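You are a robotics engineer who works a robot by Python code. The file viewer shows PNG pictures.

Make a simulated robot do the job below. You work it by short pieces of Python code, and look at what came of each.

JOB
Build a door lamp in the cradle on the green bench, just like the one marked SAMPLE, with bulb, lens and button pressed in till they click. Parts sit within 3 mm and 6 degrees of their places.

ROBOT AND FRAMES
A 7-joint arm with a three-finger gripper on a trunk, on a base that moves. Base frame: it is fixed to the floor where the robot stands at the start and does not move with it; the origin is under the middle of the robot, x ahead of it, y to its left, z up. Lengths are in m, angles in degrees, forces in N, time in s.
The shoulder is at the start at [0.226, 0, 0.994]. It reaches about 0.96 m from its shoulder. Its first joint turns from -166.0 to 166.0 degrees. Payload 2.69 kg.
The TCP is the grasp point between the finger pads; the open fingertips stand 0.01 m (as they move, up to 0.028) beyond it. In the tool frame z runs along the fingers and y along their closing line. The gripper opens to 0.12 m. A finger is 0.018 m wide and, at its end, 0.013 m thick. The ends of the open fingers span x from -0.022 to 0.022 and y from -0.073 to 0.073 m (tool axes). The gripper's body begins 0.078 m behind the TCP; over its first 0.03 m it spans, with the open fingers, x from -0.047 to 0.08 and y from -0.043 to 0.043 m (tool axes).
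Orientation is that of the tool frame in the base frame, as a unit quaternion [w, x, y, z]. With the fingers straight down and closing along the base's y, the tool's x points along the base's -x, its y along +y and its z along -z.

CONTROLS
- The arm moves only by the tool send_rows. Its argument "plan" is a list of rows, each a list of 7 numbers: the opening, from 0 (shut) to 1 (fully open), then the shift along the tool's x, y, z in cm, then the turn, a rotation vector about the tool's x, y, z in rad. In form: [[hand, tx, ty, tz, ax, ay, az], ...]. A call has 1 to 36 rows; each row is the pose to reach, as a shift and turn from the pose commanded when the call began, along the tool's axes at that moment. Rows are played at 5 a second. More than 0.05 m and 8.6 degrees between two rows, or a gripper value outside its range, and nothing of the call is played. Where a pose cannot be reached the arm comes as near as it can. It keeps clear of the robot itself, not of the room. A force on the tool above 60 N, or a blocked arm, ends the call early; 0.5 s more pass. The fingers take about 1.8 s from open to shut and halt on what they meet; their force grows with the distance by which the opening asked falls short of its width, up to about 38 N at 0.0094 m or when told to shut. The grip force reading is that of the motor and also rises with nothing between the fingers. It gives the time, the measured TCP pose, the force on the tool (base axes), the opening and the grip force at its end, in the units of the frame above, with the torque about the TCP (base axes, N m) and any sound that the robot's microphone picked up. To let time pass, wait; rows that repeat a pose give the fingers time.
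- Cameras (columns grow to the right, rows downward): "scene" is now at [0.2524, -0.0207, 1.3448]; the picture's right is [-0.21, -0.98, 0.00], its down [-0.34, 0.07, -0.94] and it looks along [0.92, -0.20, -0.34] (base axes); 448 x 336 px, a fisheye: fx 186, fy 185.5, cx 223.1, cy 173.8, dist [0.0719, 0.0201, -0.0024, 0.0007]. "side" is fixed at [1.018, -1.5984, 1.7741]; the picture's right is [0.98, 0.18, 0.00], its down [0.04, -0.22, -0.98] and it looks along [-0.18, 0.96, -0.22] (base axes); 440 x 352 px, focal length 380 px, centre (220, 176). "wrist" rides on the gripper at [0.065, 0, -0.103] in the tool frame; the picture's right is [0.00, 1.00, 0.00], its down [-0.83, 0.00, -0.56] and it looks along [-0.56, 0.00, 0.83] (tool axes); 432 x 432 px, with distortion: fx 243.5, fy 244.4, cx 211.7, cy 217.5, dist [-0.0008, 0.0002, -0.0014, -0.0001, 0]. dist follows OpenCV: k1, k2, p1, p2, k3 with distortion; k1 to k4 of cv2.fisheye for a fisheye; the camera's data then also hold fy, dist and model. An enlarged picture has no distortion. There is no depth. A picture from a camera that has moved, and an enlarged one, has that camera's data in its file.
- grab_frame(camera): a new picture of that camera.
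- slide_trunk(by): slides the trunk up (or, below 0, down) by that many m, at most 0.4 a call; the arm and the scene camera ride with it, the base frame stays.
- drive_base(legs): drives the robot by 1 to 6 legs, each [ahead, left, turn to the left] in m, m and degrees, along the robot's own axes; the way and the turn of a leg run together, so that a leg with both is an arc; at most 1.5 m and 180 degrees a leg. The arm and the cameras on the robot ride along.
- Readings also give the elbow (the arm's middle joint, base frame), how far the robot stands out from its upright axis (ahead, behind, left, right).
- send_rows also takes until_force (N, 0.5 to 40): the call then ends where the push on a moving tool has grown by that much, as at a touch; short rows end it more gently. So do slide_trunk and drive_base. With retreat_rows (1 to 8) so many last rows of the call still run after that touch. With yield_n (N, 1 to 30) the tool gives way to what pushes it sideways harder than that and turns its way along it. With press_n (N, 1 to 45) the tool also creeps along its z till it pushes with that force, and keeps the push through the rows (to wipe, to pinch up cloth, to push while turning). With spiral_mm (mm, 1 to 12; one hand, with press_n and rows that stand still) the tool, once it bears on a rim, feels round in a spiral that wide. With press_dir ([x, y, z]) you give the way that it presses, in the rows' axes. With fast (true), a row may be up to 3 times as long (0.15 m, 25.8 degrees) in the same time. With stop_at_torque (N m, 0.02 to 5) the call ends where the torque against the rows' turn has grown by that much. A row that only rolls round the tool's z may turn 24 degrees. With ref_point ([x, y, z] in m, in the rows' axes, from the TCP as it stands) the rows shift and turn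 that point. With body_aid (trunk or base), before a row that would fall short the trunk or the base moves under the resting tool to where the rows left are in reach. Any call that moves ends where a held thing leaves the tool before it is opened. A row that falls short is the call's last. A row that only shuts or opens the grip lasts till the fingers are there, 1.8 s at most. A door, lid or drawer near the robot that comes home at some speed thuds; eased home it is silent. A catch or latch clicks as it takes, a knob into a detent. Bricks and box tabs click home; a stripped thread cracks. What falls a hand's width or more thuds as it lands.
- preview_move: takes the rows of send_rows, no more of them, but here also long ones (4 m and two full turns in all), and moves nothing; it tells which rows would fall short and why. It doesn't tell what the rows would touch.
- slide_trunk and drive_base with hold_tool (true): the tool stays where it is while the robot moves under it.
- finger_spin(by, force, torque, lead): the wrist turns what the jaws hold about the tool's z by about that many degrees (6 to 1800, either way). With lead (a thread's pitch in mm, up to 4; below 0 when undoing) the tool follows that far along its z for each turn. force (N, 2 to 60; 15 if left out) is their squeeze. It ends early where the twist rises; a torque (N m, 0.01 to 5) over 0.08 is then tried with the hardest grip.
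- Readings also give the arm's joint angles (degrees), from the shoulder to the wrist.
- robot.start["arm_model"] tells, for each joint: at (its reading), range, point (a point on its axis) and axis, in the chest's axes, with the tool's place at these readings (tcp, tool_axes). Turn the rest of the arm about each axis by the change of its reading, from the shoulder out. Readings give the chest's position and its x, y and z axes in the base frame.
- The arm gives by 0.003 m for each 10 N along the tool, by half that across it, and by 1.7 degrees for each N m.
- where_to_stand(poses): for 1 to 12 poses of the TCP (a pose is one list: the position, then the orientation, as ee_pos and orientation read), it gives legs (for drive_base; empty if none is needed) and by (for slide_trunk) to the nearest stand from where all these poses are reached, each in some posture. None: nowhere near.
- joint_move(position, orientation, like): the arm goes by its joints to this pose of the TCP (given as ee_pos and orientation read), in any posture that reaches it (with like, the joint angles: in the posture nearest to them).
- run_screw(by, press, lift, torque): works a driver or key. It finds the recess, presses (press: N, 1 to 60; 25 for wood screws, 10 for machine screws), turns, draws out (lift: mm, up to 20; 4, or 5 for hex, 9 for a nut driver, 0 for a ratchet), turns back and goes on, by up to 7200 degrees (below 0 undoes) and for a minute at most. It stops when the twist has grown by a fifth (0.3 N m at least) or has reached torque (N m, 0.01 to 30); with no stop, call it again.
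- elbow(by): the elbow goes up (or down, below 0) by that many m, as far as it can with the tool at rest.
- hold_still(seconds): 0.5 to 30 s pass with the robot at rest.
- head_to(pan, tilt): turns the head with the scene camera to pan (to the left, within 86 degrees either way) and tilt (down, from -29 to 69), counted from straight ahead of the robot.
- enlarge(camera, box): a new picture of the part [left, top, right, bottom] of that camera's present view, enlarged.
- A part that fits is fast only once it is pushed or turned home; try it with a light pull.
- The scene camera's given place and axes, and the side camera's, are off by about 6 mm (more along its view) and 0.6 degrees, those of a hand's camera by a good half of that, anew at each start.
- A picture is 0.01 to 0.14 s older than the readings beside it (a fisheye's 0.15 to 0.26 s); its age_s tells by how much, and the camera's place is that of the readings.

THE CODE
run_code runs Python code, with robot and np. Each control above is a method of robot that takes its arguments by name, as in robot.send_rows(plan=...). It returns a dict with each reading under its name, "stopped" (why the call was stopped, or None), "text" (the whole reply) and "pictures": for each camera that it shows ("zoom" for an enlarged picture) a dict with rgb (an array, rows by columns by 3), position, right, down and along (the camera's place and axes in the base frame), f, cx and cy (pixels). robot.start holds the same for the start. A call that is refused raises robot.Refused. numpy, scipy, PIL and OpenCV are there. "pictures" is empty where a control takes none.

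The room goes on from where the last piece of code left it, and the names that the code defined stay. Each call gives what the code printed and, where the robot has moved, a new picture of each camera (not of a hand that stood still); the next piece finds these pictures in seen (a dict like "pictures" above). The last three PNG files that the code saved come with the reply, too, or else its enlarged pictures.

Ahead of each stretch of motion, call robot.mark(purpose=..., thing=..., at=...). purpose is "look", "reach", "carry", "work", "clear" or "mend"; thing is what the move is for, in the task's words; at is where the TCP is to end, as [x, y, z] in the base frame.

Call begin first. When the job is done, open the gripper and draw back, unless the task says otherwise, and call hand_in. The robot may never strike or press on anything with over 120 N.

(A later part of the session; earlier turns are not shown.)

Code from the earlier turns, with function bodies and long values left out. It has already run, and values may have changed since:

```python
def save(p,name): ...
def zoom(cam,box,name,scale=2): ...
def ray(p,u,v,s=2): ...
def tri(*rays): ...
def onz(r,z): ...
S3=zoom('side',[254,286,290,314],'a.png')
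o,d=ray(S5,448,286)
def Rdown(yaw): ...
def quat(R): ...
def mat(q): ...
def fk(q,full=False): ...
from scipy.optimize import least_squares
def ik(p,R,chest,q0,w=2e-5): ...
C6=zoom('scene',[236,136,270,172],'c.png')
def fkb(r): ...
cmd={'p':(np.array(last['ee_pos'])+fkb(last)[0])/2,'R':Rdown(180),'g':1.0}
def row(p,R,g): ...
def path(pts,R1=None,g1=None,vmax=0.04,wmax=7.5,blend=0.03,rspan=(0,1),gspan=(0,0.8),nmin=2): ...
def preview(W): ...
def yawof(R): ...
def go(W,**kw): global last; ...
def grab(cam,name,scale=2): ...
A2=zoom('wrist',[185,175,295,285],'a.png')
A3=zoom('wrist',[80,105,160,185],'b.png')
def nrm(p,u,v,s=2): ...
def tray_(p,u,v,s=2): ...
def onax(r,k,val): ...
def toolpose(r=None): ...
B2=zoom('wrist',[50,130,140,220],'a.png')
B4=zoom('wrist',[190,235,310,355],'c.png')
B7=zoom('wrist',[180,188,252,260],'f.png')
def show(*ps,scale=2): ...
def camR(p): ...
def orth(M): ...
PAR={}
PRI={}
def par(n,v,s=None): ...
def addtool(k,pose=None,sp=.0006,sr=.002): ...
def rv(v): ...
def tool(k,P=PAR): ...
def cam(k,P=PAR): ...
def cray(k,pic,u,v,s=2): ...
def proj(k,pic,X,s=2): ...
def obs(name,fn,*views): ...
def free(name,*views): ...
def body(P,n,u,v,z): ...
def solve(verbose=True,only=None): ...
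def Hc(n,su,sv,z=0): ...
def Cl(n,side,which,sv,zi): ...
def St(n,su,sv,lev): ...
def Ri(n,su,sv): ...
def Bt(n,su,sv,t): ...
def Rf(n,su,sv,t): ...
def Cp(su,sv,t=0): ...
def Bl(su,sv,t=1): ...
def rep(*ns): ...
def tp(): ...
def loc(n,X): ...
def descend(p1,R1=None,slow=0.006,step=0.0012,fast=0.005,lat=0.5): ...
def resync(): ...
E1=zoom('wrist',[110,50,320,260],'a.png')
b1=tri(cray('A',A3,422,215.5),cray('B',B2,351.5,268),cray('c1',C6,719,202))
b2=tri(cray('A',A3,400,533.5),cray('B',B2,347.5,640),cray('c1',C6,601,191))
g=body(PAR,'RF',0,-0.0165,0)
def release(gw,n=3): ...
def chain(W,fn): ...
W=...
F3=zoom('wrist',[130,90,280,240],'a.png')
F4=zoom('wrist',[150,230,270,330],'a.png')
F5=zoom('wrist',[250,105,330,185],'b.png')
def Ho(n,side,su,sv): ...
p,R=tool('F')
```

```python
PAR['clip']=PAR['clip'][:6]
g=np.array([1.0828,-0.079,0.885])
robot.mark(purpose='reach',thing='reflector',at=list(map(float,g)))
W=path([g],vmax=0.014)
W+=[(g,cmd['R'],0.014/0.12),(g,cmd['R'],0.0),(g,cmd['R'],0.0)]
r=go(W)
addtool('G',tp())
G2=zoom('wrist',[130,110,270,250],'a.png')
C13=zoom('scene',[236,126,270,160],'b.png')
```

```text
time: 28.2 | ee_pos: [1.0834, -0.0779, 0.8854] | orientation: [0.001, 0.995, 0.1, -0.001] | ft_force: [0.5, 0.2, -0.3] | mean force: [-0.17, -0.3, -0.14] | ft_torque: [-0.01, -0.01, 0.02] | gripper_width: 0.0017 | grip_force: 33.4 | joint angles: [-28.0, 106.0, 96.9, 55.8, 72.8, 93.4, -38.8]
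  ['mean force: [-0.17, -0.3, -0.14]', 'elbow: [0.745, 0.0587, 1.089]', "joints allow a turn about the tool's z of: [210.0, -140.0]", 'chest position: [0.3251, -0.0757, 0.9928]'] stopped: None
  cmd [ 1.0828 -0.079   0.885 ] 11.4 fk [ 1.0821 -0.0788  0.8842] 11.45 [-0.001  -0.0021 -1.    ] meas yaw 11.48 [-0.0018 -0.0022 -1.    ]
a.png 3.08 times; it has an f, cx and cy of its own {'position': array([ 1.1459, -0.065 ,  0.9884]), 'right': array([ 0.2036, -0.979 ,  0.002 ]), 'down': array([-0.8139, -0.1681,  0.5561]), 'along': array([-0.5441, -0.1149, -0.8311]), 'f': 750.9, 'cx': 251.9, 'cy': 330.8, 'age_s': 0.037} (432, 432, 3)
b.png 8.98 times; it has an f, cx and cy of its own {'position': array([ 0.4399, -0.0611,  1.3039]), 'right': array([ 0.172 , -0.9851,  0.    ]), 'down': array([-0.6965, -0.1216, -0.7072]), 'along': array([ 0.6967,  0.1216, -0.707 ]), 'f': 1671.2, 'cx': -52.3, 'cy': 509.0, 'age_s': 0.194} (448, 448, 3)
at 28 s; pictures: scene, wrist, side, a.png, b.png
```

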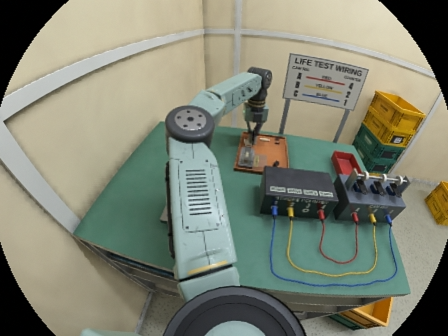

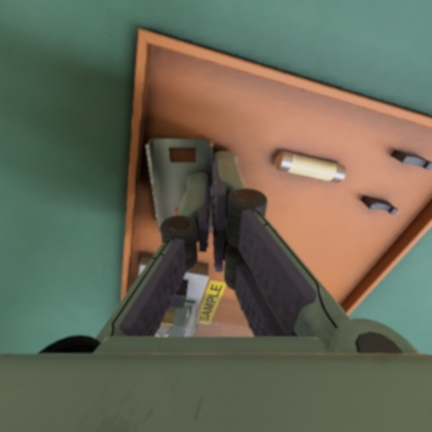

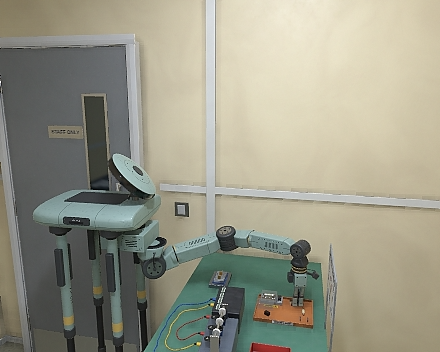

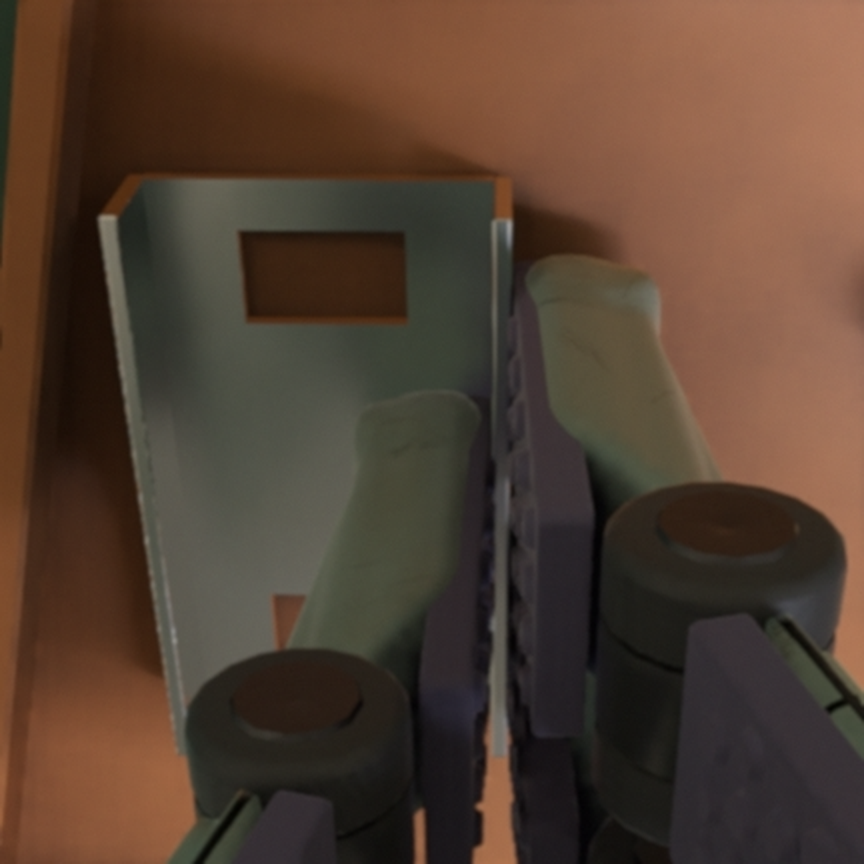

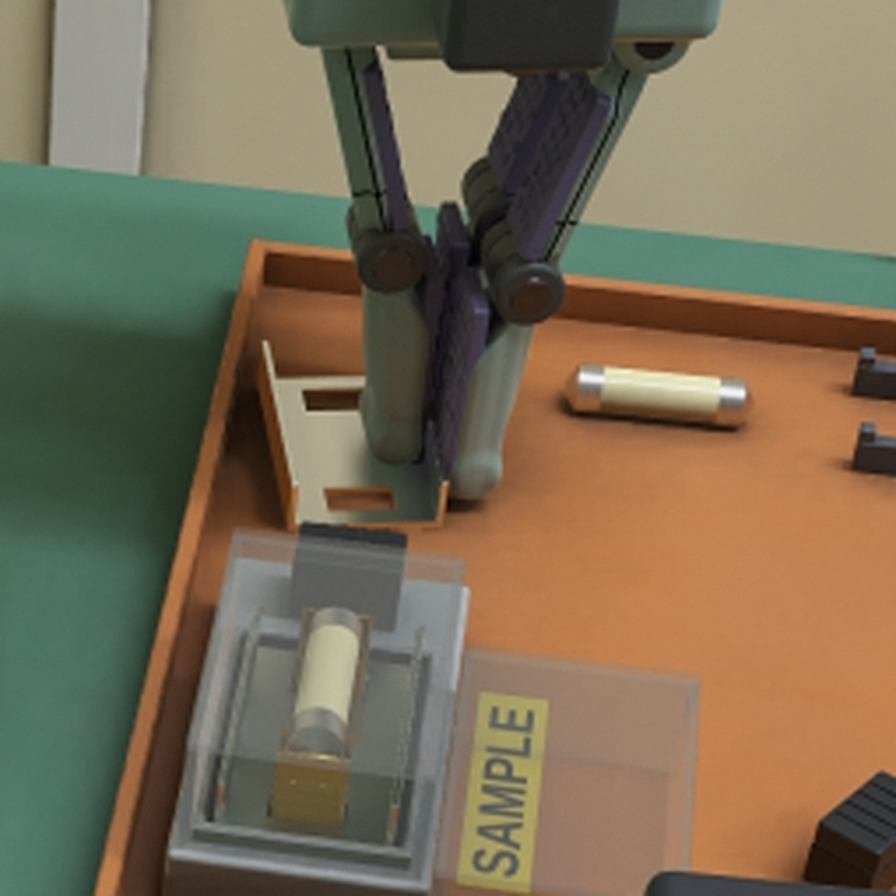

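```python
p=cmd['p'].copy();h=body(PAR,'H3',0.0117,0.0163,0);h[2]=0.942
robot.mark(purpose='carry',thing='reflector',at=list(map(float,h)))
r=go(path([[p[0],p[1],0.995],[h[0]+0.03,h[1]-0.012,1.005],h],Rdown(269.2),blend=0.06,rspan=(0.12,0.88)))
addtool('H',tp())
H1=zoom('wrist',[110,70,290,250],'a.png')
C14=zoom('scene',[165,180,222,232],'b.png')
S13=zoom('side',[198,254,246,292],'c.png')
```

```text
time: 33.3 | ee_pos: [0.6973, 0.0654, 0.9407] | orientation: [0.002, -0.702, 0.712, -0.001] | ft_force: [-0.4, 0.5, -1.0] | ft_torque: [0.02, -0.01, 0.01] | gripper_width: 0.0017 | grip_force: 33.6 | joint angles: [-97.8, 103.7, 62.1, 132.3, 60.9, 100.1, 50.1]
  ['elbow: [0.4089, 0.2711, 1.0977]', "joints allow a turn about the tool's z of: [130.0, -40.0]", 'chest position: [0.3251, -0.0757, 0.9935]'] stopped: None
  cmd [0.6972 0.0649 0.942 ] 269.2 fk [0.6966 0.0663 0.94  ] 269.35 [ 0.003   0.0011 -1.    ] meas yaw 269.19 [ 0.0043  0.0014 -1.    ]
a.png 2.40 times; it has an f, cx and cy of its own {'position': array([0.6961, 0.002 , 1.0449]), 'right': array([-1.    ,  0.0083, -0.0024]), 'down': array([0.0056, 0.8302, 0.5574]), 'along': array([ 0.0066,  0.5574, -0.8302]), 'f': 584.1, 'cx': 243.9, 'cy': 352.9, 'age_s': 0.015} (432, 432, 3)
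b.png 7.44 times; it has an f, cx and cy of its own {'position': array([ 0.4399, -0.0611,  1.3046]), 'right': array([ 0.172 , -0.9851,  0.    ]), 'down': array([-0.6965, -0.1216, -0.7072]), 'along': array([ 0.6966,  0.1216, -0.707 ]), 'f': 1384.6, 'cx': 455.7, 'cy': -28.1, 'age_s': 0.206} (448, 448, 3)
c.png 9.17 times; it has an f, cx and cy of its own {'position': array([ 1.018 , -1.5984,  1.7741]), 'right': array([0.9832, 0.1824, 0.    ]), 'down': array([ 0.0401, -0.2161, -0.9755]), 'along': array([-0.1779,  0.9592, -0.2198]), 'f': 3479.7, 'cx': 201.7, 'cy': -713.2, 'age_s': 0.016} (352, 440, 3)
at 33 s; pictures: scene, wrist, side, a.png, b.png, c.png
```

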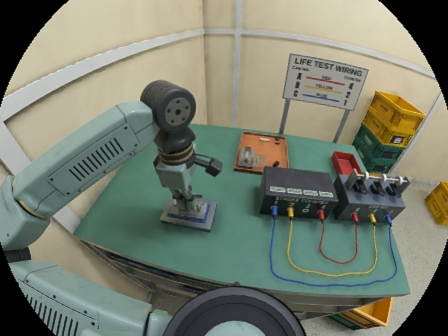

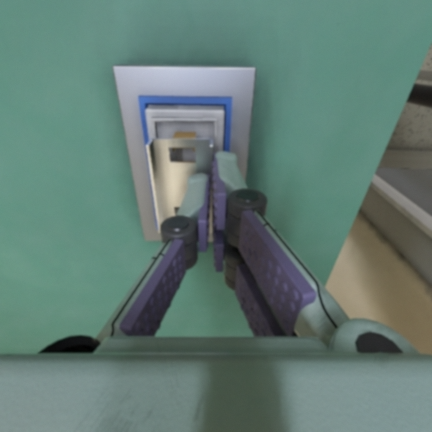

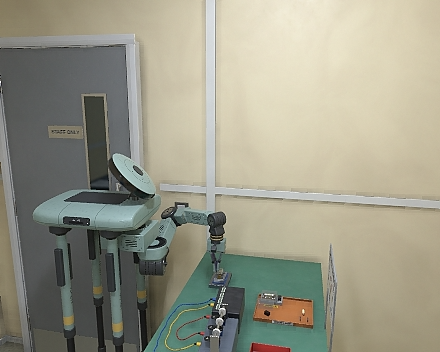

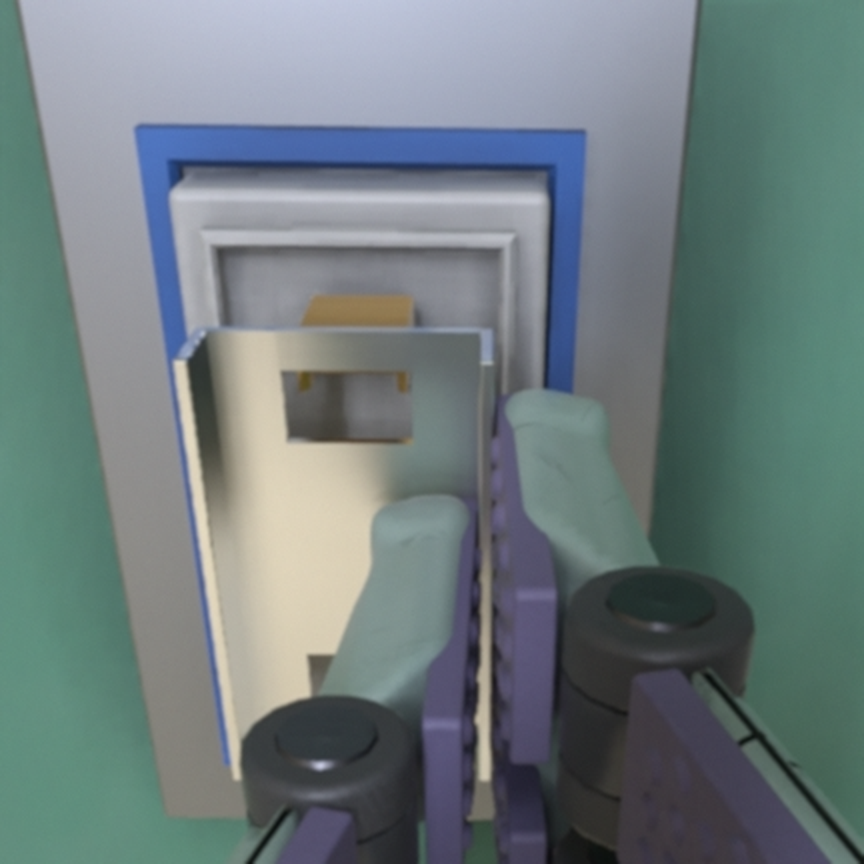

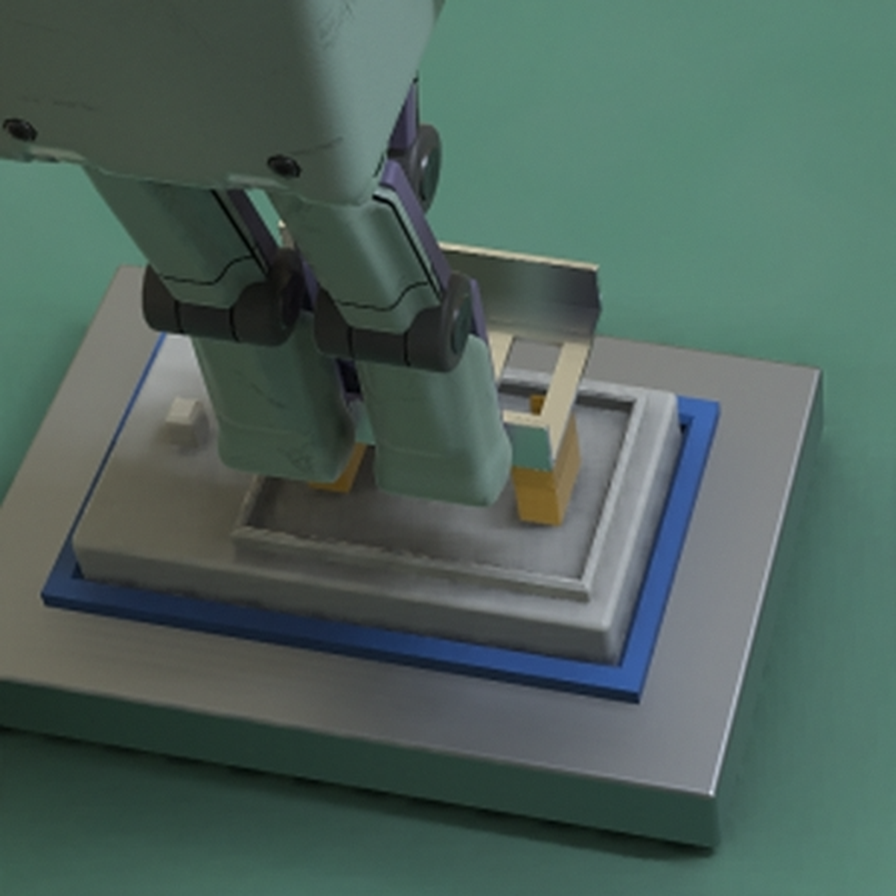

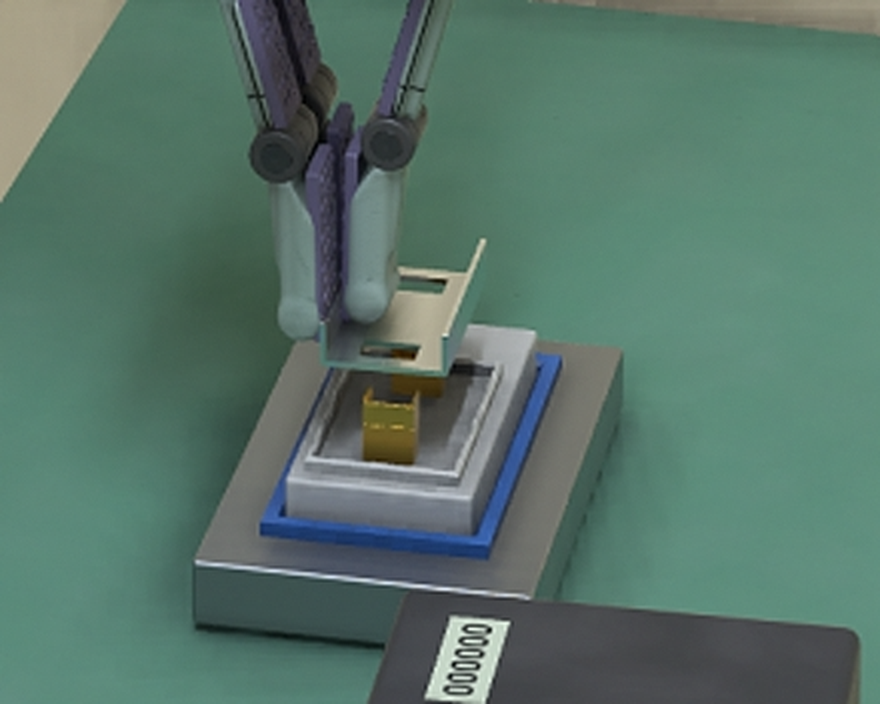

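```python
obs('bl',Bl(1,-1),('H',H1,(135,125)),('c1',C14,(720,403)));obs('bl',Bl(1,1),('H',H1,(586,131)),('c1',C14,(639,692)));obs('bl',Bl(-1,-1),('H',H1,(223,766)));obs('cp',Cp(-1,-1),('H',H1,(165,817),3));obs('bl',Bl(-1,1),('c1',C14,(41,594)))
par('H4',PAR['H3'])
obs('hc',Hc('H4',1,-1),('H',H1,(168,193),3),('c1',C14,(676,392),4),('s',S13,(472,502),4));obs('hc',Hc('H4',1,1),('H',H1,(550,198),3),('c1',C14,(607,629),4),('s',S13,(285,488),4));obs('hc',Hc('H4',-1,1),('c1',C14,(71,543),4));obs('hc',Hc('H4',-1,-1),('s',S13,(538,331),4))
for args,uv in [((1,1,-1,0),(315,295)),((1,1,1,0),(413,296)),((1,2,-1,4),(299,391)),((1,2,1,4),(411,392))]: obs('clip',Cl('H4',*args),('H',H1,uv))
obs('rim',Ri('H4',1,-1),('H',H1,(201,231)),('c1',C14,(646,396),3));obs('rim',Ri('H4',1,1),('H',H1,(516,235)),('c1',C14,(589,592),3));obs('rim',Ri('H4',-1,1),('c1',C14,(231,537),3))
obs('stem',St('H4',0,0,2),('c1',C14,(182,409),3))
par('R1',[0.7135,0.065,0.911,np.radians(269.2)])
obs('rf',Rf('R1',1,-1,1),('H',H1,(173,359)),('c1',C14,(599,264),3));obs('rf',Rf('R1',1,1,1),('H',H1,(494,362)),('c1',C14,(548,428),3));obs('rf',Rf('R1',-1,1,1),('H',H1,(490,780)));obs('rf',Rf('R1',-1,-1,1),('H',H1,(233,779)))
for a,uv in [((1,1,-1),(280,371)),((1,1,1),(411,372)),((1,-1,1),(413,444)),((1,-1,-1),(287,443)),((-1,1,-1),(307,654))]: obs('hole',Ho('R1',*a),('H',H1,uv))
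solve(only=['t_H','H4','R1','hole','rd']);rep('t_H','H4','R1','hole','rd')
print('refl in housing',loc('H4',PAR['R1'][:3])-[PAR['clip'][0],0,0]);p,R=tool('H');print(p,R[:,2],cmd['p'],R.T@(PAR['R1'][:3]-p))
```

```text
rms 0.6149591047999587
  out fing T (625, 475) [-1.3  4.6]
  out clip B (593, 428) [-4.1  0.7]
  out bt s (249, 455) [-4.1  0.8]
  out hc c1 (707, 258) [-2.7  6.9]
  out hc c1 (165, 383) [-2.1  8.6]
  out hc s (285, 488) [ 2.4 -8.3]
  out rf c1 (599, 264) [2.5 9. ]
  out rf c1 (548, 428) [0.8 9. ]
t_H [-0.0004  0.0004 -0.0001 -0.0007  0.0016  0.0012] 
H4 [0.7136 0.0769 0.8802 4.6995] 269.26
R1 [0.7127 0.0659 0.9109 4.7016] 269.38
hole [0.0191 0.0043 0.0075 0.0012] 0.07
rd [0.0279 0.017  0.0116] 
refl in housing [-0.0007  0.0007  0.0307]
[0.6964 0.0663 0.9404] [ 0.0021  0.0005 -1.    ] [0.6972 0.0649 0.942 ] [ 0.0003 -0.0163  0.0295]
at 33 s; pictures: none, as the robot has not moved
```

```python
p0=cmd['p'].copy();d=np.array([0.0007,-0.0008]);R1=Rdown(269.1)
dz=[2,5,8,10.5,12,13.5,15,18,22,25.5,28,29.5,30.7,31.8,32.9,34]
W=[(np.r_[p0[:2]+d*min(1,(i+1)/2),p0[2]-z/1000],R1,cmd['g']) for i,z in enumerate(dz)]
robot.mark(purpose='carry',thing='reflector',at=[float(p0[0]+d[0]),float(p0[1]+d[1]),0.911])
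r=go(W,until_force=4)
addtool('I',tp())
I1=zoom('wrist',[110,70,290,250],'a.png')
S14=zoom('side',[198,254,246,292],'b.png')
```

```text
time: 36.4 | ee_pos: [0.6976, 0.0641, 0.9154] | orientation: [0.002, -0.702, 0.712, -0.001] | ft_force: [0.3, -0.3, -0.5] | ft_torque: [0.03, -0.02, 0.02] | gripper_width: 0.0017 | grip_force: 33.7 | joint angles: [-97.7, 101.9, 65.7, 134.7, 64.4, 98.1, 49.4]
  ['elbow: [0.4127, 0.2744, 1.083]', "joints allow a turn about the tool's z of: [130.0, -50.0]", 'chest position: [0.3251, -0.0757, 0.9934]', "stopped in row 13: the force on the tool changed by as much as was asked; the commanded pose now lies on the row's line, as far along as the tool got"] stopped: stopped in row 13: the force on the tool changed by as much as was asked; the commanded pose now lies on the row's line, as far along as the tool got
  cmd [0.6979 0.0641 0.908 ] 269.1 fk [0.6972 0.0645 0.9124] 269.19 [ 0.0017  0.0015 -1.    ] meas yaw 269.19 [ 0.0043  0.0014 -1.    ]
a.png 2.40 times; it has an f, cx and cy of its own {'position': array([0.6984, 0.0009, 1.0165]), 'right': array([-1.    ,  0.0079, -0.0029]), 'down': array([0.0049, 0.8303, 0.5572]), 'along': array([ 0.0069,  0.5572, -0.8303]), 'f': 584.1, 'cx': 243.9, 'cy': 352.9, 'age_s': 0.019} (432, 432, 3)
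b.png 9.17 times; it has an f, cx and cy of its own {'position': array([ 1.018 , -1.5984,  1.7741]), 'right': array([0.9832, 0.1824, 0.    ]), 'down': array([ 0.0401, -0.2161, -0.9755]), 'along': array([-0.1779,  0.9592, -0.2198]), 'f': 3479.7, 'cx': 201.7, 'cy': -713.2, 'age_s': 0.02} (352, 440, 3)
at 36 s; pictures: scene, wrist, side, a.png, b.png
```

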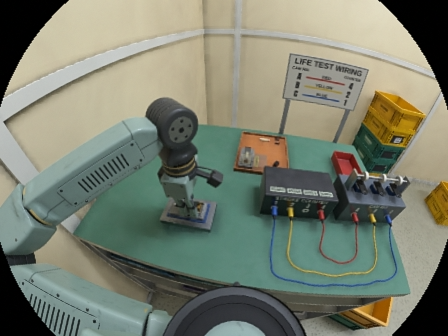

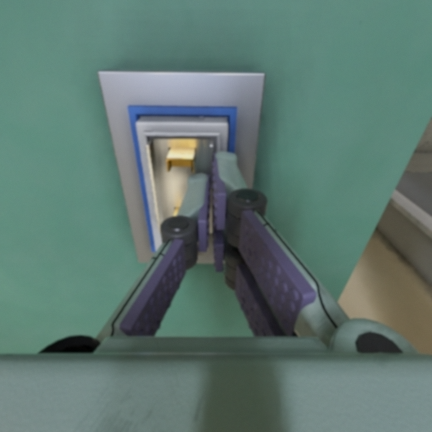

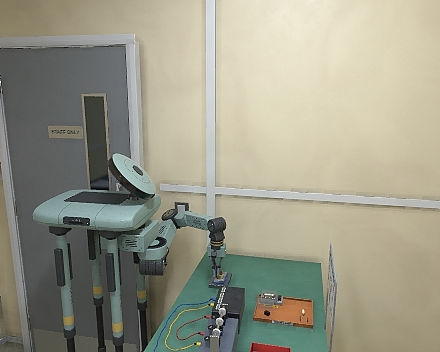

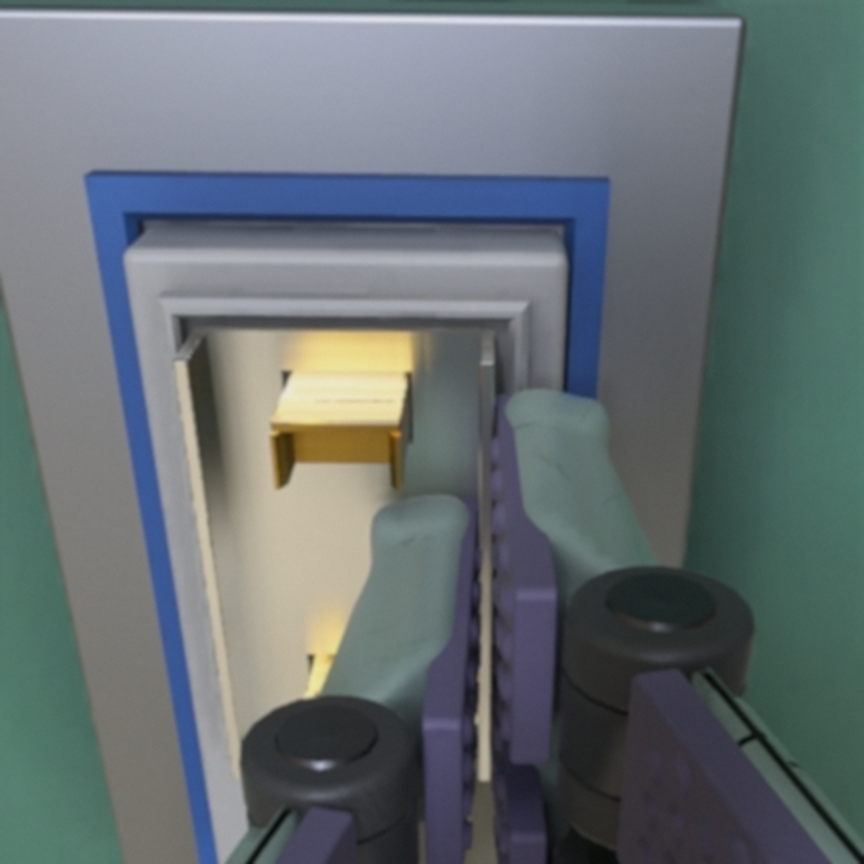

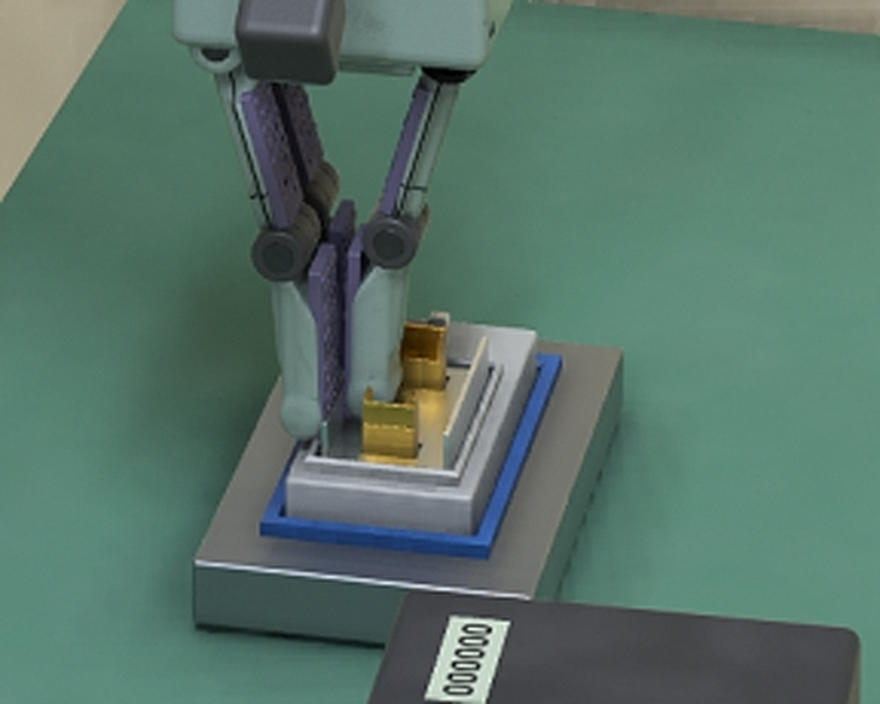

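```python
obs('bl',Bl(1,-1),('I',I1,(85,174)));obs('bl',Bl(1,1),('I',I1,(610,181)));obs('cp',Cp(1,1),('I',I1,(747,18),3))
obs('hc',Hc('H4',1,-1),('I',I1,(123,255),3));obs('hc',Hc('H4',1,1),('I',I1,(568,261),3))
for args,uv in [((1,1,-1,5),(271,423)),((1,1,1,5),(402,424)),((1,2,-1,4),(275,489)),((1,2,1,4),(402,490))]: obs('clip',Cl('H4',*args),('I',I1,uv))
obs('rim',Ri('H4',1,-1),('I',I1,(161,298)));obs('rim',Ri('H4',1,1),('I',I1,(530,303)))
addtool('I',sp=0.0015,sr=0.003)
solve(only=['t_I','t_H','H4'],verbose=False)
pH,RH=tool('H');pI,RI=tool('I');rel=RH.T@(PAR['R1'][:3]-pH);print(pI,loc('H4',pI+RI@rel)-[PAR['clip'][0],0,0])
I2=zoom('wrist',[145,115,217,187],'a.png')
C15=zoom('scene',[185,190,219,224],'b.png')
# sample heights
par('HS',[0.965,-0.06,0.868,np.radians(178)])
obs('hs',Hc('HS',-1,-1),('A',A2,(176,248),4),('s',S3,(690,423),4),('F',F4,(427,121),4),('c1',C6,(467,391),4));obs('hs',Hc('HS',-1,1),('A',A2,(70,540),4),('B',B4,(35,512),4),('s',S3,(707,282),4),('c1',C6,(235,361),4))
obs('hs',Hc('HS',1,1),('c1',C6,(165,657),4));obs('hs',Hc('HS',1,-1),('c1',C6,(429,688),4))
solve(only=['HS']);rep('HS')
print('sample refl wall top',loc('HS',tri(cray('A',A2,403,423),cray('B',B4,454,430),cray('s',S3,516,318),cray('c1',C6,422,429))[0]))
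print('sample button top',loc('HS',tri(cray('A',A2,140,551),cray('B',B4,122,569),cray('s',S3,672,238),cray('c1',C6,300,325))[0]))
print('sample lens top',loc('HS',tri(cray('A',A2,260,712),cray('s',S3,568,144),cray('c1',C6,232,336))[0]),loc('HS',tri(cray('A',A2,737,820),cray('s',S3,200,99))[0]))
print('sample bulb',loc('HS',tri(cray('A',A2,478,571),cray('s',S3,442,234))[0]),loc('HS',tri(cray('A',A2,665,620),cray('s',S3,298,218))[0]))
print('my refl wall top',loc('H4',tri(cray('I',I1,173,359),cray('s',S14,448,434))[0]))
```

```text
rms 0.6194248225390582
[0.6972 0.065  0.9124] [ 0.0005 -0.0003  0.0023]
a.png 6.00 times; it has an f, cx and cy of its own {'position': array([0.6984, 0.0009, 1.0165]), 'right': array([-1.    ,  0.0079, -0.0029]), 'down': array([0.0049, 0.8303, 0.5572]), 'along': array([ 0.0069,  0.5572, -0.8303]), 'f': 1459.9, 'cx': 400.0, 'cy': 612.5, 'age_s': 0.019} (432, 432, 3)
b.png 8.98 times; it has an f, cx and cy of its own {'position': array([ 0.4398, -0.0612,  1.3046]), 'right': array([ 0.172 , -0.9851,  0.    ]), 'down': array([-0.6964, -0.1216, -0.7072]), 'along': array([ 0.6967,  0.1217, -0.707 ]), 'f': 1671.2, 'cx': 418.8, 'cy': -82.4, 'age_s': 0.209} (448, 448, 3)
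rms 0.6165796406280584
  out fing T (625, 475) [-1.3  4.6]
  out clip B (593, 428) [-4.1  0.7]
  out bt s (249, 455) [-4.1  0.8]
  out hc c1 (707, 258) [-2.7  6.9]
  out hc c1 (165, 383) [-2.1  8.6]
  out hc s (285, 488) [ 2.  -9.6]
  out rf c1 (599, 264) [2.5 9. ]
  out rf c1 (548, 428) [0.8 9. ]
HS [ 0.9708 -0.0633  0.8675  3.0996] 177.59
sample refl wall top [-0.0156 -0.0165  0.0124]
sample button top [-0.0412  0.011   0.0155]
sample lens top [-0.021   0.0235  0.0253] [0.0464 0.0229 0.0257]
sample bulb [-0.0006 -0.0022  0.0189] [ 0.0256 -0.0015  0.0183]
my refl wall top [ 0.0402 -0.017   0.0137]
at 36 s; pictures: a.png, b.png
```

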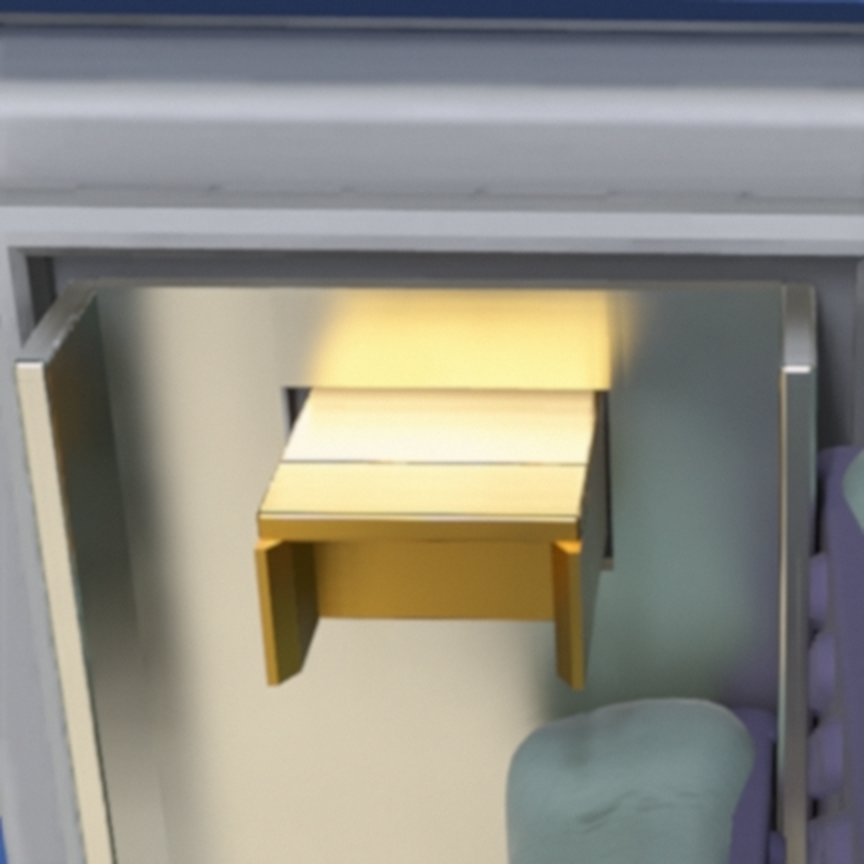

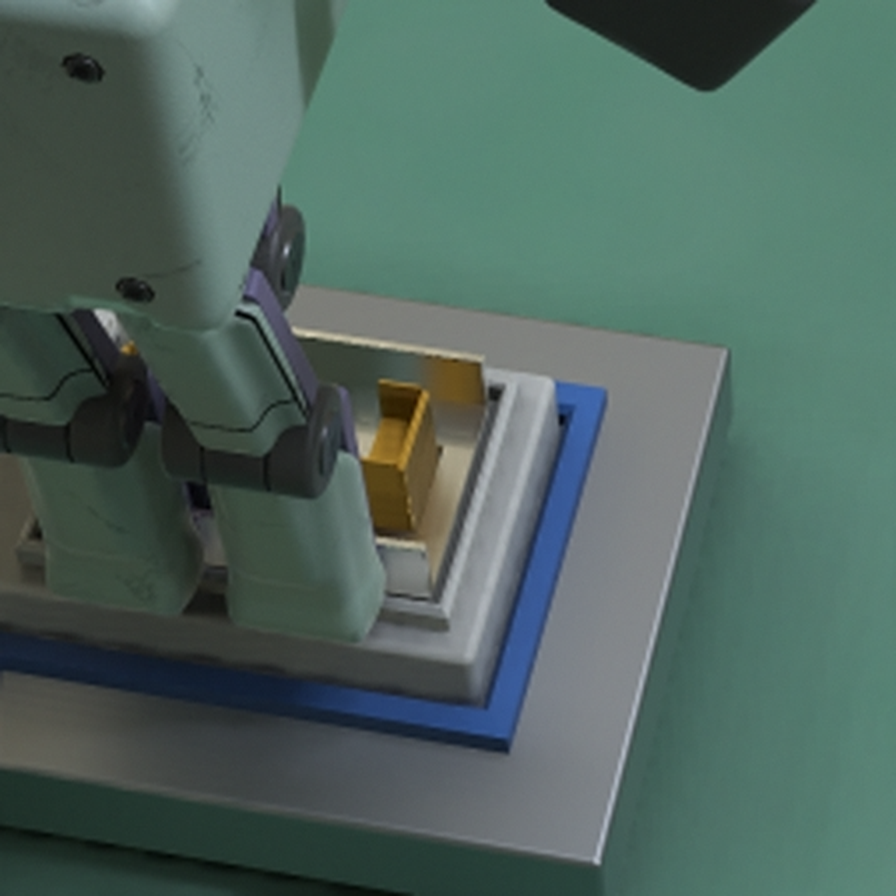

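```python
def fitcyl(sil,arcs,x0,r0=None,tilt=False):
    RS=[cray(k,p,*uv) for k,p,l in sil for uv in l];RA=[(cray(k,p,*uv),s) for k,p,uv,s in arcs]
    def f(x):
        c=x[:3];a=np.array([np.cos(x[3]),np.sin(x[3]),x[6]]);a/=np.linalg.norm(a);res=[]
        for o,d in RS:
            n=np.cross(a,d);n/=np.linalg.norm(n);res.append(abs(n@(c-o))-x[4])
        for (o,d),s in RA:
            w=o-c;wp=w-a*(w@a);dp=d-a*(d@a);A=dp@dp;B=wp@dp;C=wp@wp-x[4]**2
            t=(-B-np.sqrt(max(B*B-A*C,0)))/A;res.append((w+t*d)@a-s*x[5])
        res.append(x[6]*(1e-4 if tilt else 1))
        if r0: res+=[(x[4]-r0[0])*10,(x[5]-r0[1])*10]
        return np.array(res)
    s=least_squares(f,list(x0)+[0.0053,0.013,0],x_scale=.001);print('cyl',s.x,np.degrees(s.x[3]),'res mm',np.abs(s.fun).max()*1000);return s.x
BU=fitcyl([('F',F5,[(185,262),(262,281),(640,369),(705,385),(135,424),(220,443),(590,526),(655,542)]),('B',B2,[(251,160),(252,255),(257,645),(258,700),(454,185),(452,265),(438,655),(436,700)]),('A',A3,[(354,125),(351,200),(331,528),(329,580),(500,155),(494,222),(468,550),(465,595)])],
 [('F',F5,(259,375),-1),('F',F5,(636,452),1),('B',B2,(380,298),1),('B',B2,(350,676),-1),('A',A3,(455,234),1),('A',A3,(420,553),-1)],[1.106,-0.13,0.86,np.radians(269)])
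SB=fitcyl([('A',A2,[(495,541),(665,583),(480,610),(650,653)]),('B',B4,[(560,648),(750,686),(570,553),(760,591)]),('s',S3,[(305,194),(435,208),(305,244),(435,259)]),('c1',C6,[(307,440),(297,500),(358,445),(350,505)]),('F',F4,[(116,485),(84,570),(183,485),(155,585)])],
 [('A',A2,(482,571),-1),('A',A2,(671,612),1),('B',B4,(553,600),-1)],[0.959,-0.063,0.884,np.radians(177.6)],r0=BU[4:6]);print(loc('HS',SB[:3]))
o,d=cray('B',B7,437,217);ts=np.linspace(.1,.2,2000);L=np.array([loc('H0',o+t*d) for t in ts]);print('clip floor',L[np.argmin(abs(L[:,0]-(PAR['clip'][0]-PAR['clip'][2])))])
```

```text
cyl [ 1.1068 -0.1301  0.8593  4.7009  0.0052  0.013  -0.    ] 269.34089040466876 res mm 0.1315185111866995
Traceback (most recent call last):
  File "code33", line 16, in <module>
    SB=fitcyl([('A',A2,[(495,541),(665,583),(480,610),(650,653)]),('B',B4,[(560,648),(750,686),(570,553),(760,591)]),('s',S3,[(305,194),(435,208),(305,244),(435,259)]),('c1',C6,[(307,440),(297,500),(358,445),(350,505)]),('F',F4,[(116,485),(84,570),(183,485),(155,585)])],
  File "code33", line 13, in fitcyl
    s=least_squares(f,list(x0)+[0.0053,0.013,0],x_scale=.001);print('cyl',s.x,np.degrees(s.x[3]),'res mm',np.abs(s.fun).max()*1000);return s.x
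  File "code33", line 11, in f
    if r0: res+=[(x[4]-r0[0])*10,(x[5]-r0[1])*10]
       ^^
ValueError: The truth value of an array with more than one element is ambiguous. Use a.any() or a.all()
at 36 s; pictures: none, as the robot has not moved
```

```python
BR=tuple(BU[4:6])
SB=fitcyl([('A',A2,[(495,541),(665,583),(480,610),(650,653)]),('B',B4,[(560,648),(750,686),(570,553),(760,591)]),('s',S3,[(305,194),(435,208),(305,244),(435,259)]),('c1',C6,[(307,440),(297,500),(358,445),(350,505)]),('F',F4,[(116,485),(84,570),(183,485),(155,585)])],
 [('A',A2,(482,571),-1),('A',A2,(671,612),1),('B',B4,(553,600),-1)],[0.959,-0.063,0.884,np.radians(177.6)],r0=BR);print(loc('HS',SB[:3]))
o,d=cray('B',B7,437,217);ts=np.linspace(.1,.2,2000);L=np.array([loc('H0',o+t*d) for t in ts]);print('clip floor',L[np.argmin(abs(L[:,0]-(PAR['clip'][0]-PAR['clip'][2])))])
```

```text
cyl [ 0.9587 -0.0632  0.8847  3.1038  0.0051  0.013  -0.    ] 177.83612432655514 res mm 2.008133411201786
[ 0.0121 -0.0004  0.0173]
clip floor [-0.0038  0.      0.0105]
at 36 s; pictures: none, as the robot has not moved
```

```python
cmd['p'][2]=0.9135
p=cmd['p']-[0,0,0.001]
robot.mark(purpose='clear',thing='reflector',at=list(map(float,p)))
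r=go([(p,cmd['R'],0.0),(p,cmd['R'],0.013/0.12),(p,cmd['R'],0.013/0.12)])
I3=zoom('wrist',[110,70,290,250],'a.png')
g=np.array([1.1072,-0.1303,0.889])
robot.mark(purpose='reach',thing='bulb',at=list(map(float,g)))
r=go(path([[p[0],p[1],1.0],[g[0],g[1],0.99],g],Rdown(269.3),0.02/0.12,blend=0.065,vmax=0.036,gspan=(0.3,0.7)))
addtool('J',tp())
J1=zoom('wrist',[150,120,275,245],'b.png')
S15=zoom('side',[200,260,245,296],'c.png')
```

```text
time: 37.3 | ee_pos: [0.6978, 0.0652, 0.9133] | orientation: [0.002, -0.702, 0.712, -0.001] | ft_force: [0.3, -0.1, 0.5] | mean force: [-0.1, -0.07, 0.95] | ft_torque: [0.0, -0.04, 0.0] | gripper_width: 0.0127 | grip_force: 0.0 | joint angles: [-97.8, 101.8, 65.8, 134.8, 64.5, 98.0, 49.3]
  ['mean force: [-0.1, -0.07, 0.95]', 'elbow: [0.4113, 0.2731, 1.0823]', "joints allow a turn about the tool's z of: [130.0, -50.0]", 'chest position: [0.325, -0.0757, 0.9934]'] stopped: None
  cmd [0.6979 0.0641 0.9125] 269.1 fk [0.6969 0.0646 0.9115] 269.34 [ 0.0023  0.0003 -1.    ] meas yaw 269.19 [ 0.0043  0.0014 -1.    ]
a.png 2.40 times; it has an f, cx and cy of its own {'position': array([0.6973, 0.0009, 1.016 ]), 'right': array([-1.    ,  0.007 , -0.0031]), 'down': array([0.0041, 0.8311, 0.5562]), 'along': array([ 0.0064,  0.5561, -0.8311]), 'f': 584.1, 'cx': 243.9, 'cy': 352.9, 'age_s': 0.024} (432, 432, 3)
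time: 42.4 | ee_pos: [1.1074, -0.13, 0.8909] | orientation: [-0.001, -0.703, 0.711, -0.001] | ft_force: [0.9, -0.2, -0.2] | ft_torque: [0.0, -0.03, -0.01] | gripper_width: 0.0188 | grip_force: 0.1 | joint angles: [-17.0, 103.5, 95.1, 42.6, 77.0, 96.6, 65.0]
  ['elbow: [0.7711, -0.0038, 1.0747]', "joints allow a turn about the tool's z of: [100.0, -240.0]", 'chest position: [0.3261, -0.0756, 0.9945]'] stopped: None
  cmd [ 1.1072 -0.1303  0.889 ] 269.3 fk [ 1.1076 -0.1308  0.8886] 269.26 [-0.0023 -0.0009 -1.    ] meas yaw 269.35 [-0.     -0.0028 -1.    ]
b.png 3.45 times; it has an f, cx and cy of its own {'position': array([ 1.1069, -0.194 ,  0.993 ]), 'right': array([-1.    ,  0.0092,  0.0027]), 'down': array([0.0091, 0.8313, 0.5558]), 'along': array([ 0.003 ,  0.5558, -0.8313]), 'f': 841.0, 'cx': 213.0, 'cy': 336.0, 'age_s': 0.019} (432, 432, 3)
c.png 9.78 times; it has an f, cx and cy of its own {'position': array([ 1.018 , -1.5984,  1.7741]), 'right': array([0.9832, 0.1824, 0.    ]), 'down': array([ 0.0401, -0.2161, -0.9755]), 'along': array([-0.1779,  0.9592, -0.2198]), 'f': 3711.7, 'cx': 195.6, 'cy': -821.3, 'age_s': 0.02} (352, 440, 3)
at 42 s; pictures: scene, wrist, side, a.png, b.png, c.png
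```

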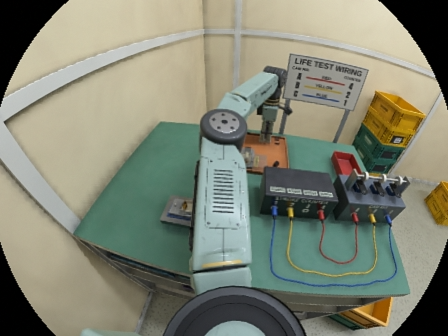

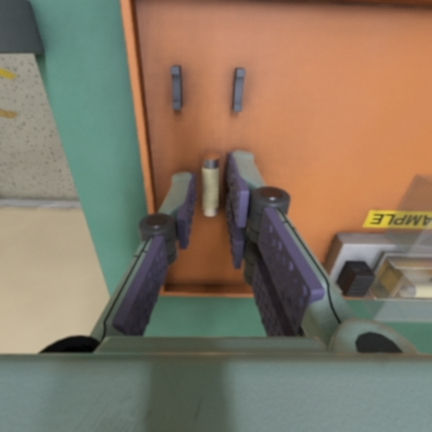

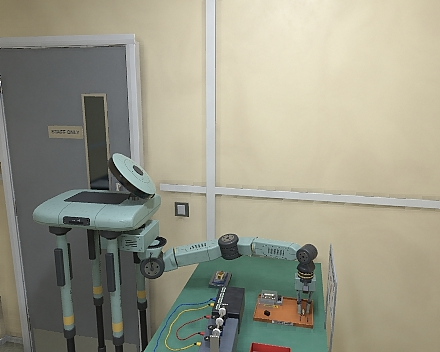

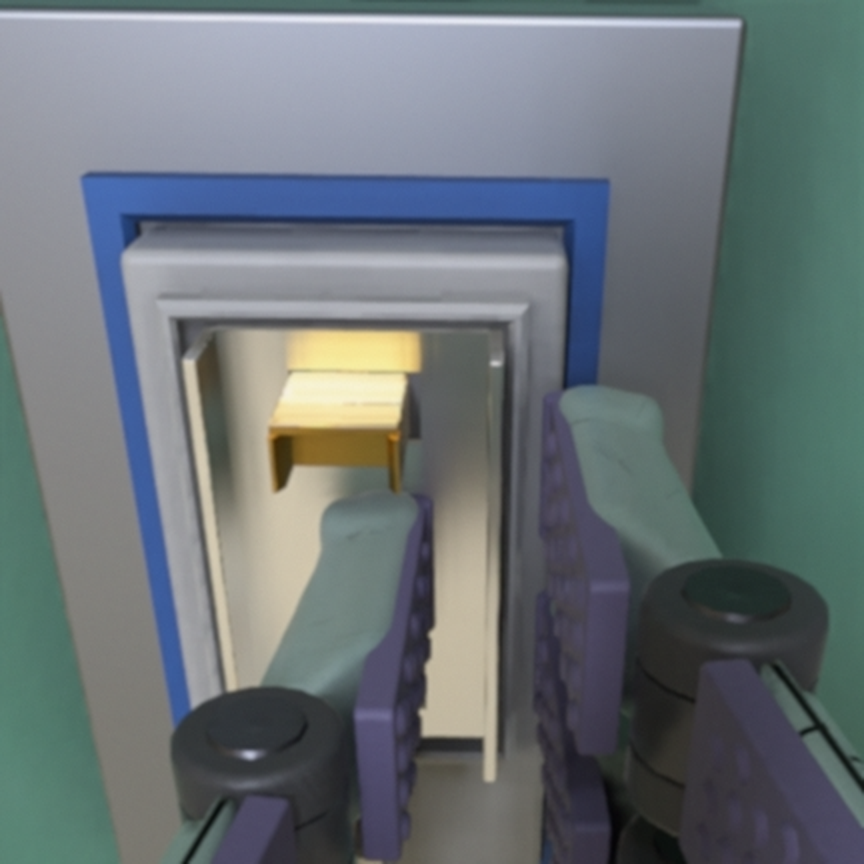

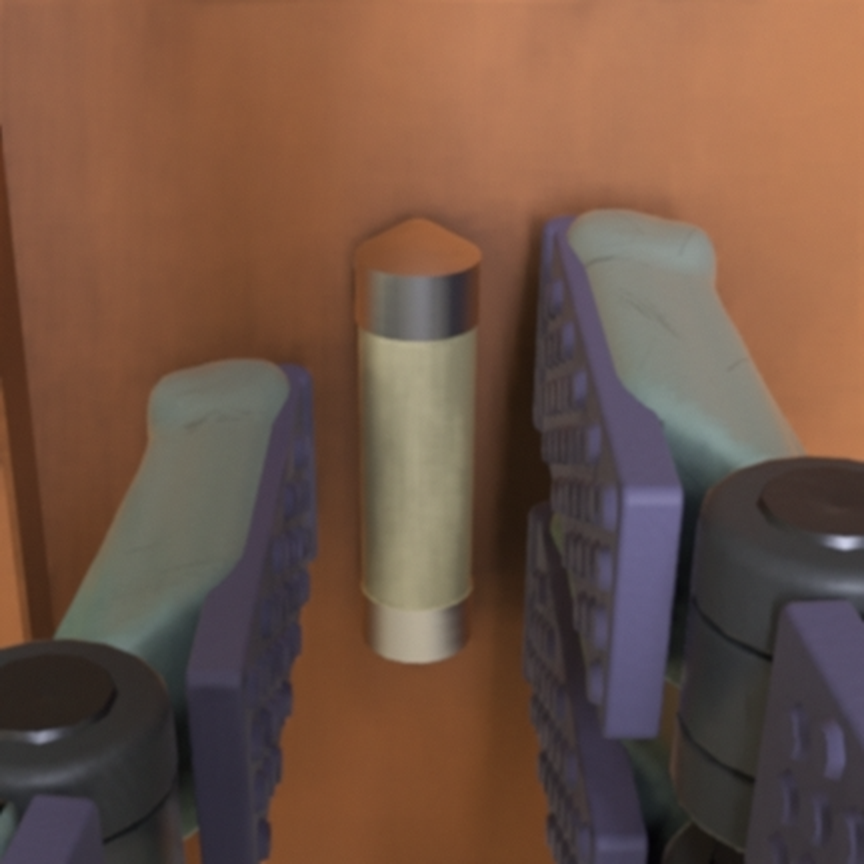

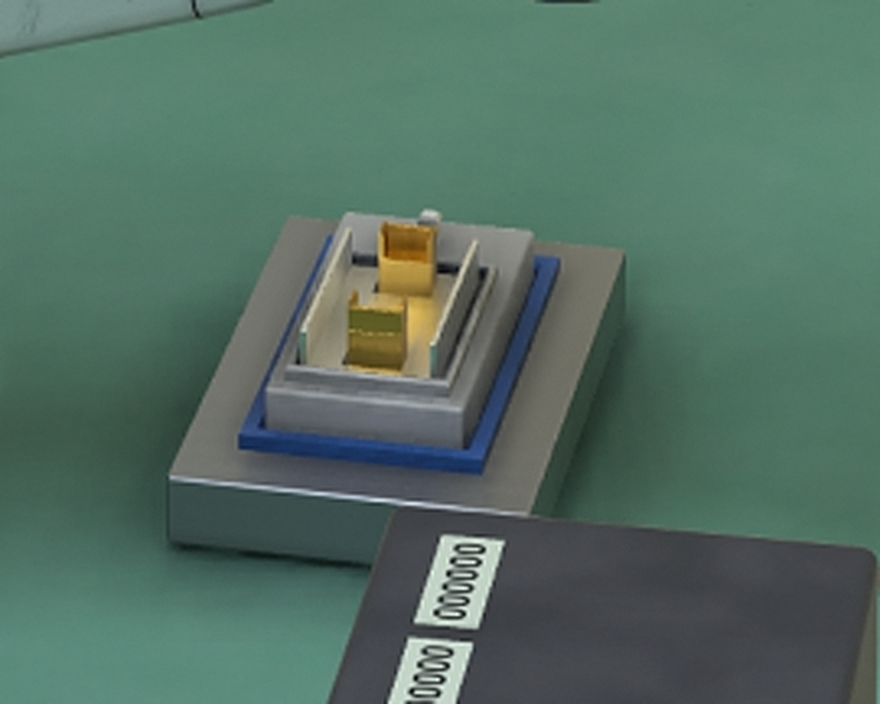

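```python
x=fitcyl([('J',J1,[(353,262),(356,320),(361,600),(363,635),(481,262),(479,320),(472,600),(470,635)])],[('J',J1,(418,340),1),('J',J1,(417,610),-1)],BU[:4],r0=BR)
p,R=tool('J');print(p,R.T@(x[:3]-p),R.T@(BU[:3]-p))
J2=zoom('wrist',[320,160,432,310],'a.png')
C16=zoom('scene',[252,122,282,152],'b.png')
J3=zoom('wrist',[140,265,212,337],'c.png')
print(proj('J',J3,PAR['tr_pp']))
```

```text
cyl [ 1.1081 -0.1302  0.8599  4.7021  0.0052  0.013   0.    ] 269.4084600923872 res mm 0.12224435906913692
[ 1.1076 -0.1305  0.8897] [-0.0003 -0.0006  0.0298] [-0.0004  0.0007  0.0304]
a.png 2.88 times; it has an f, cx and cy of its own {'position': array([ 1.1069, -0.194 ,  0.993 ]), 'right': array([-1.    ,  0.0092,  0.0027]), 'down': array([0.0091, 0.8313, 0.5558]), 'along': array([ 0.003 ,  0.5558, -0.8313]), 'f': 701.6, 'cx': -210.5, 'cy': 164.8, 'age_s': 0.019} (432, 432, 3)
b.png 8.98 times; it has an f, cx and cy of its own {'position': array([ 0.4399, -0.0612,  1.305 ]), 'right': array([ 0.172 , -0.9851, -0.0001]), 'down': array([-0.6965, -0.1216, -0.7072]), 'along': array([ 0.6967,  0.1217, -0.707 ]), 'f': 1671.2, 'cx': -184.6, 'cy': 567.5, 'age_s': 0.21} (448, 448, 3)
c.png 5.99 times; it has an f, cx and cy of its own {'position': array([ 1.1069, -0.194 ,  0.993 ]), 'right': array([-1.    ,  0.0092,  0.0027]), 'down': array([0.0091, 0.8313, 0.5558]), 'along': array([ 0.003 ,  0.5558, -0.8313]), 'f': 1458.2, 'cx': 429.9, 'cy': -283.4, 'age_s': 0.019} (432, 432, 3)
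[[245.9874 362.3344]]
at 42 s; pictures: a.png, b.png, c.png
```

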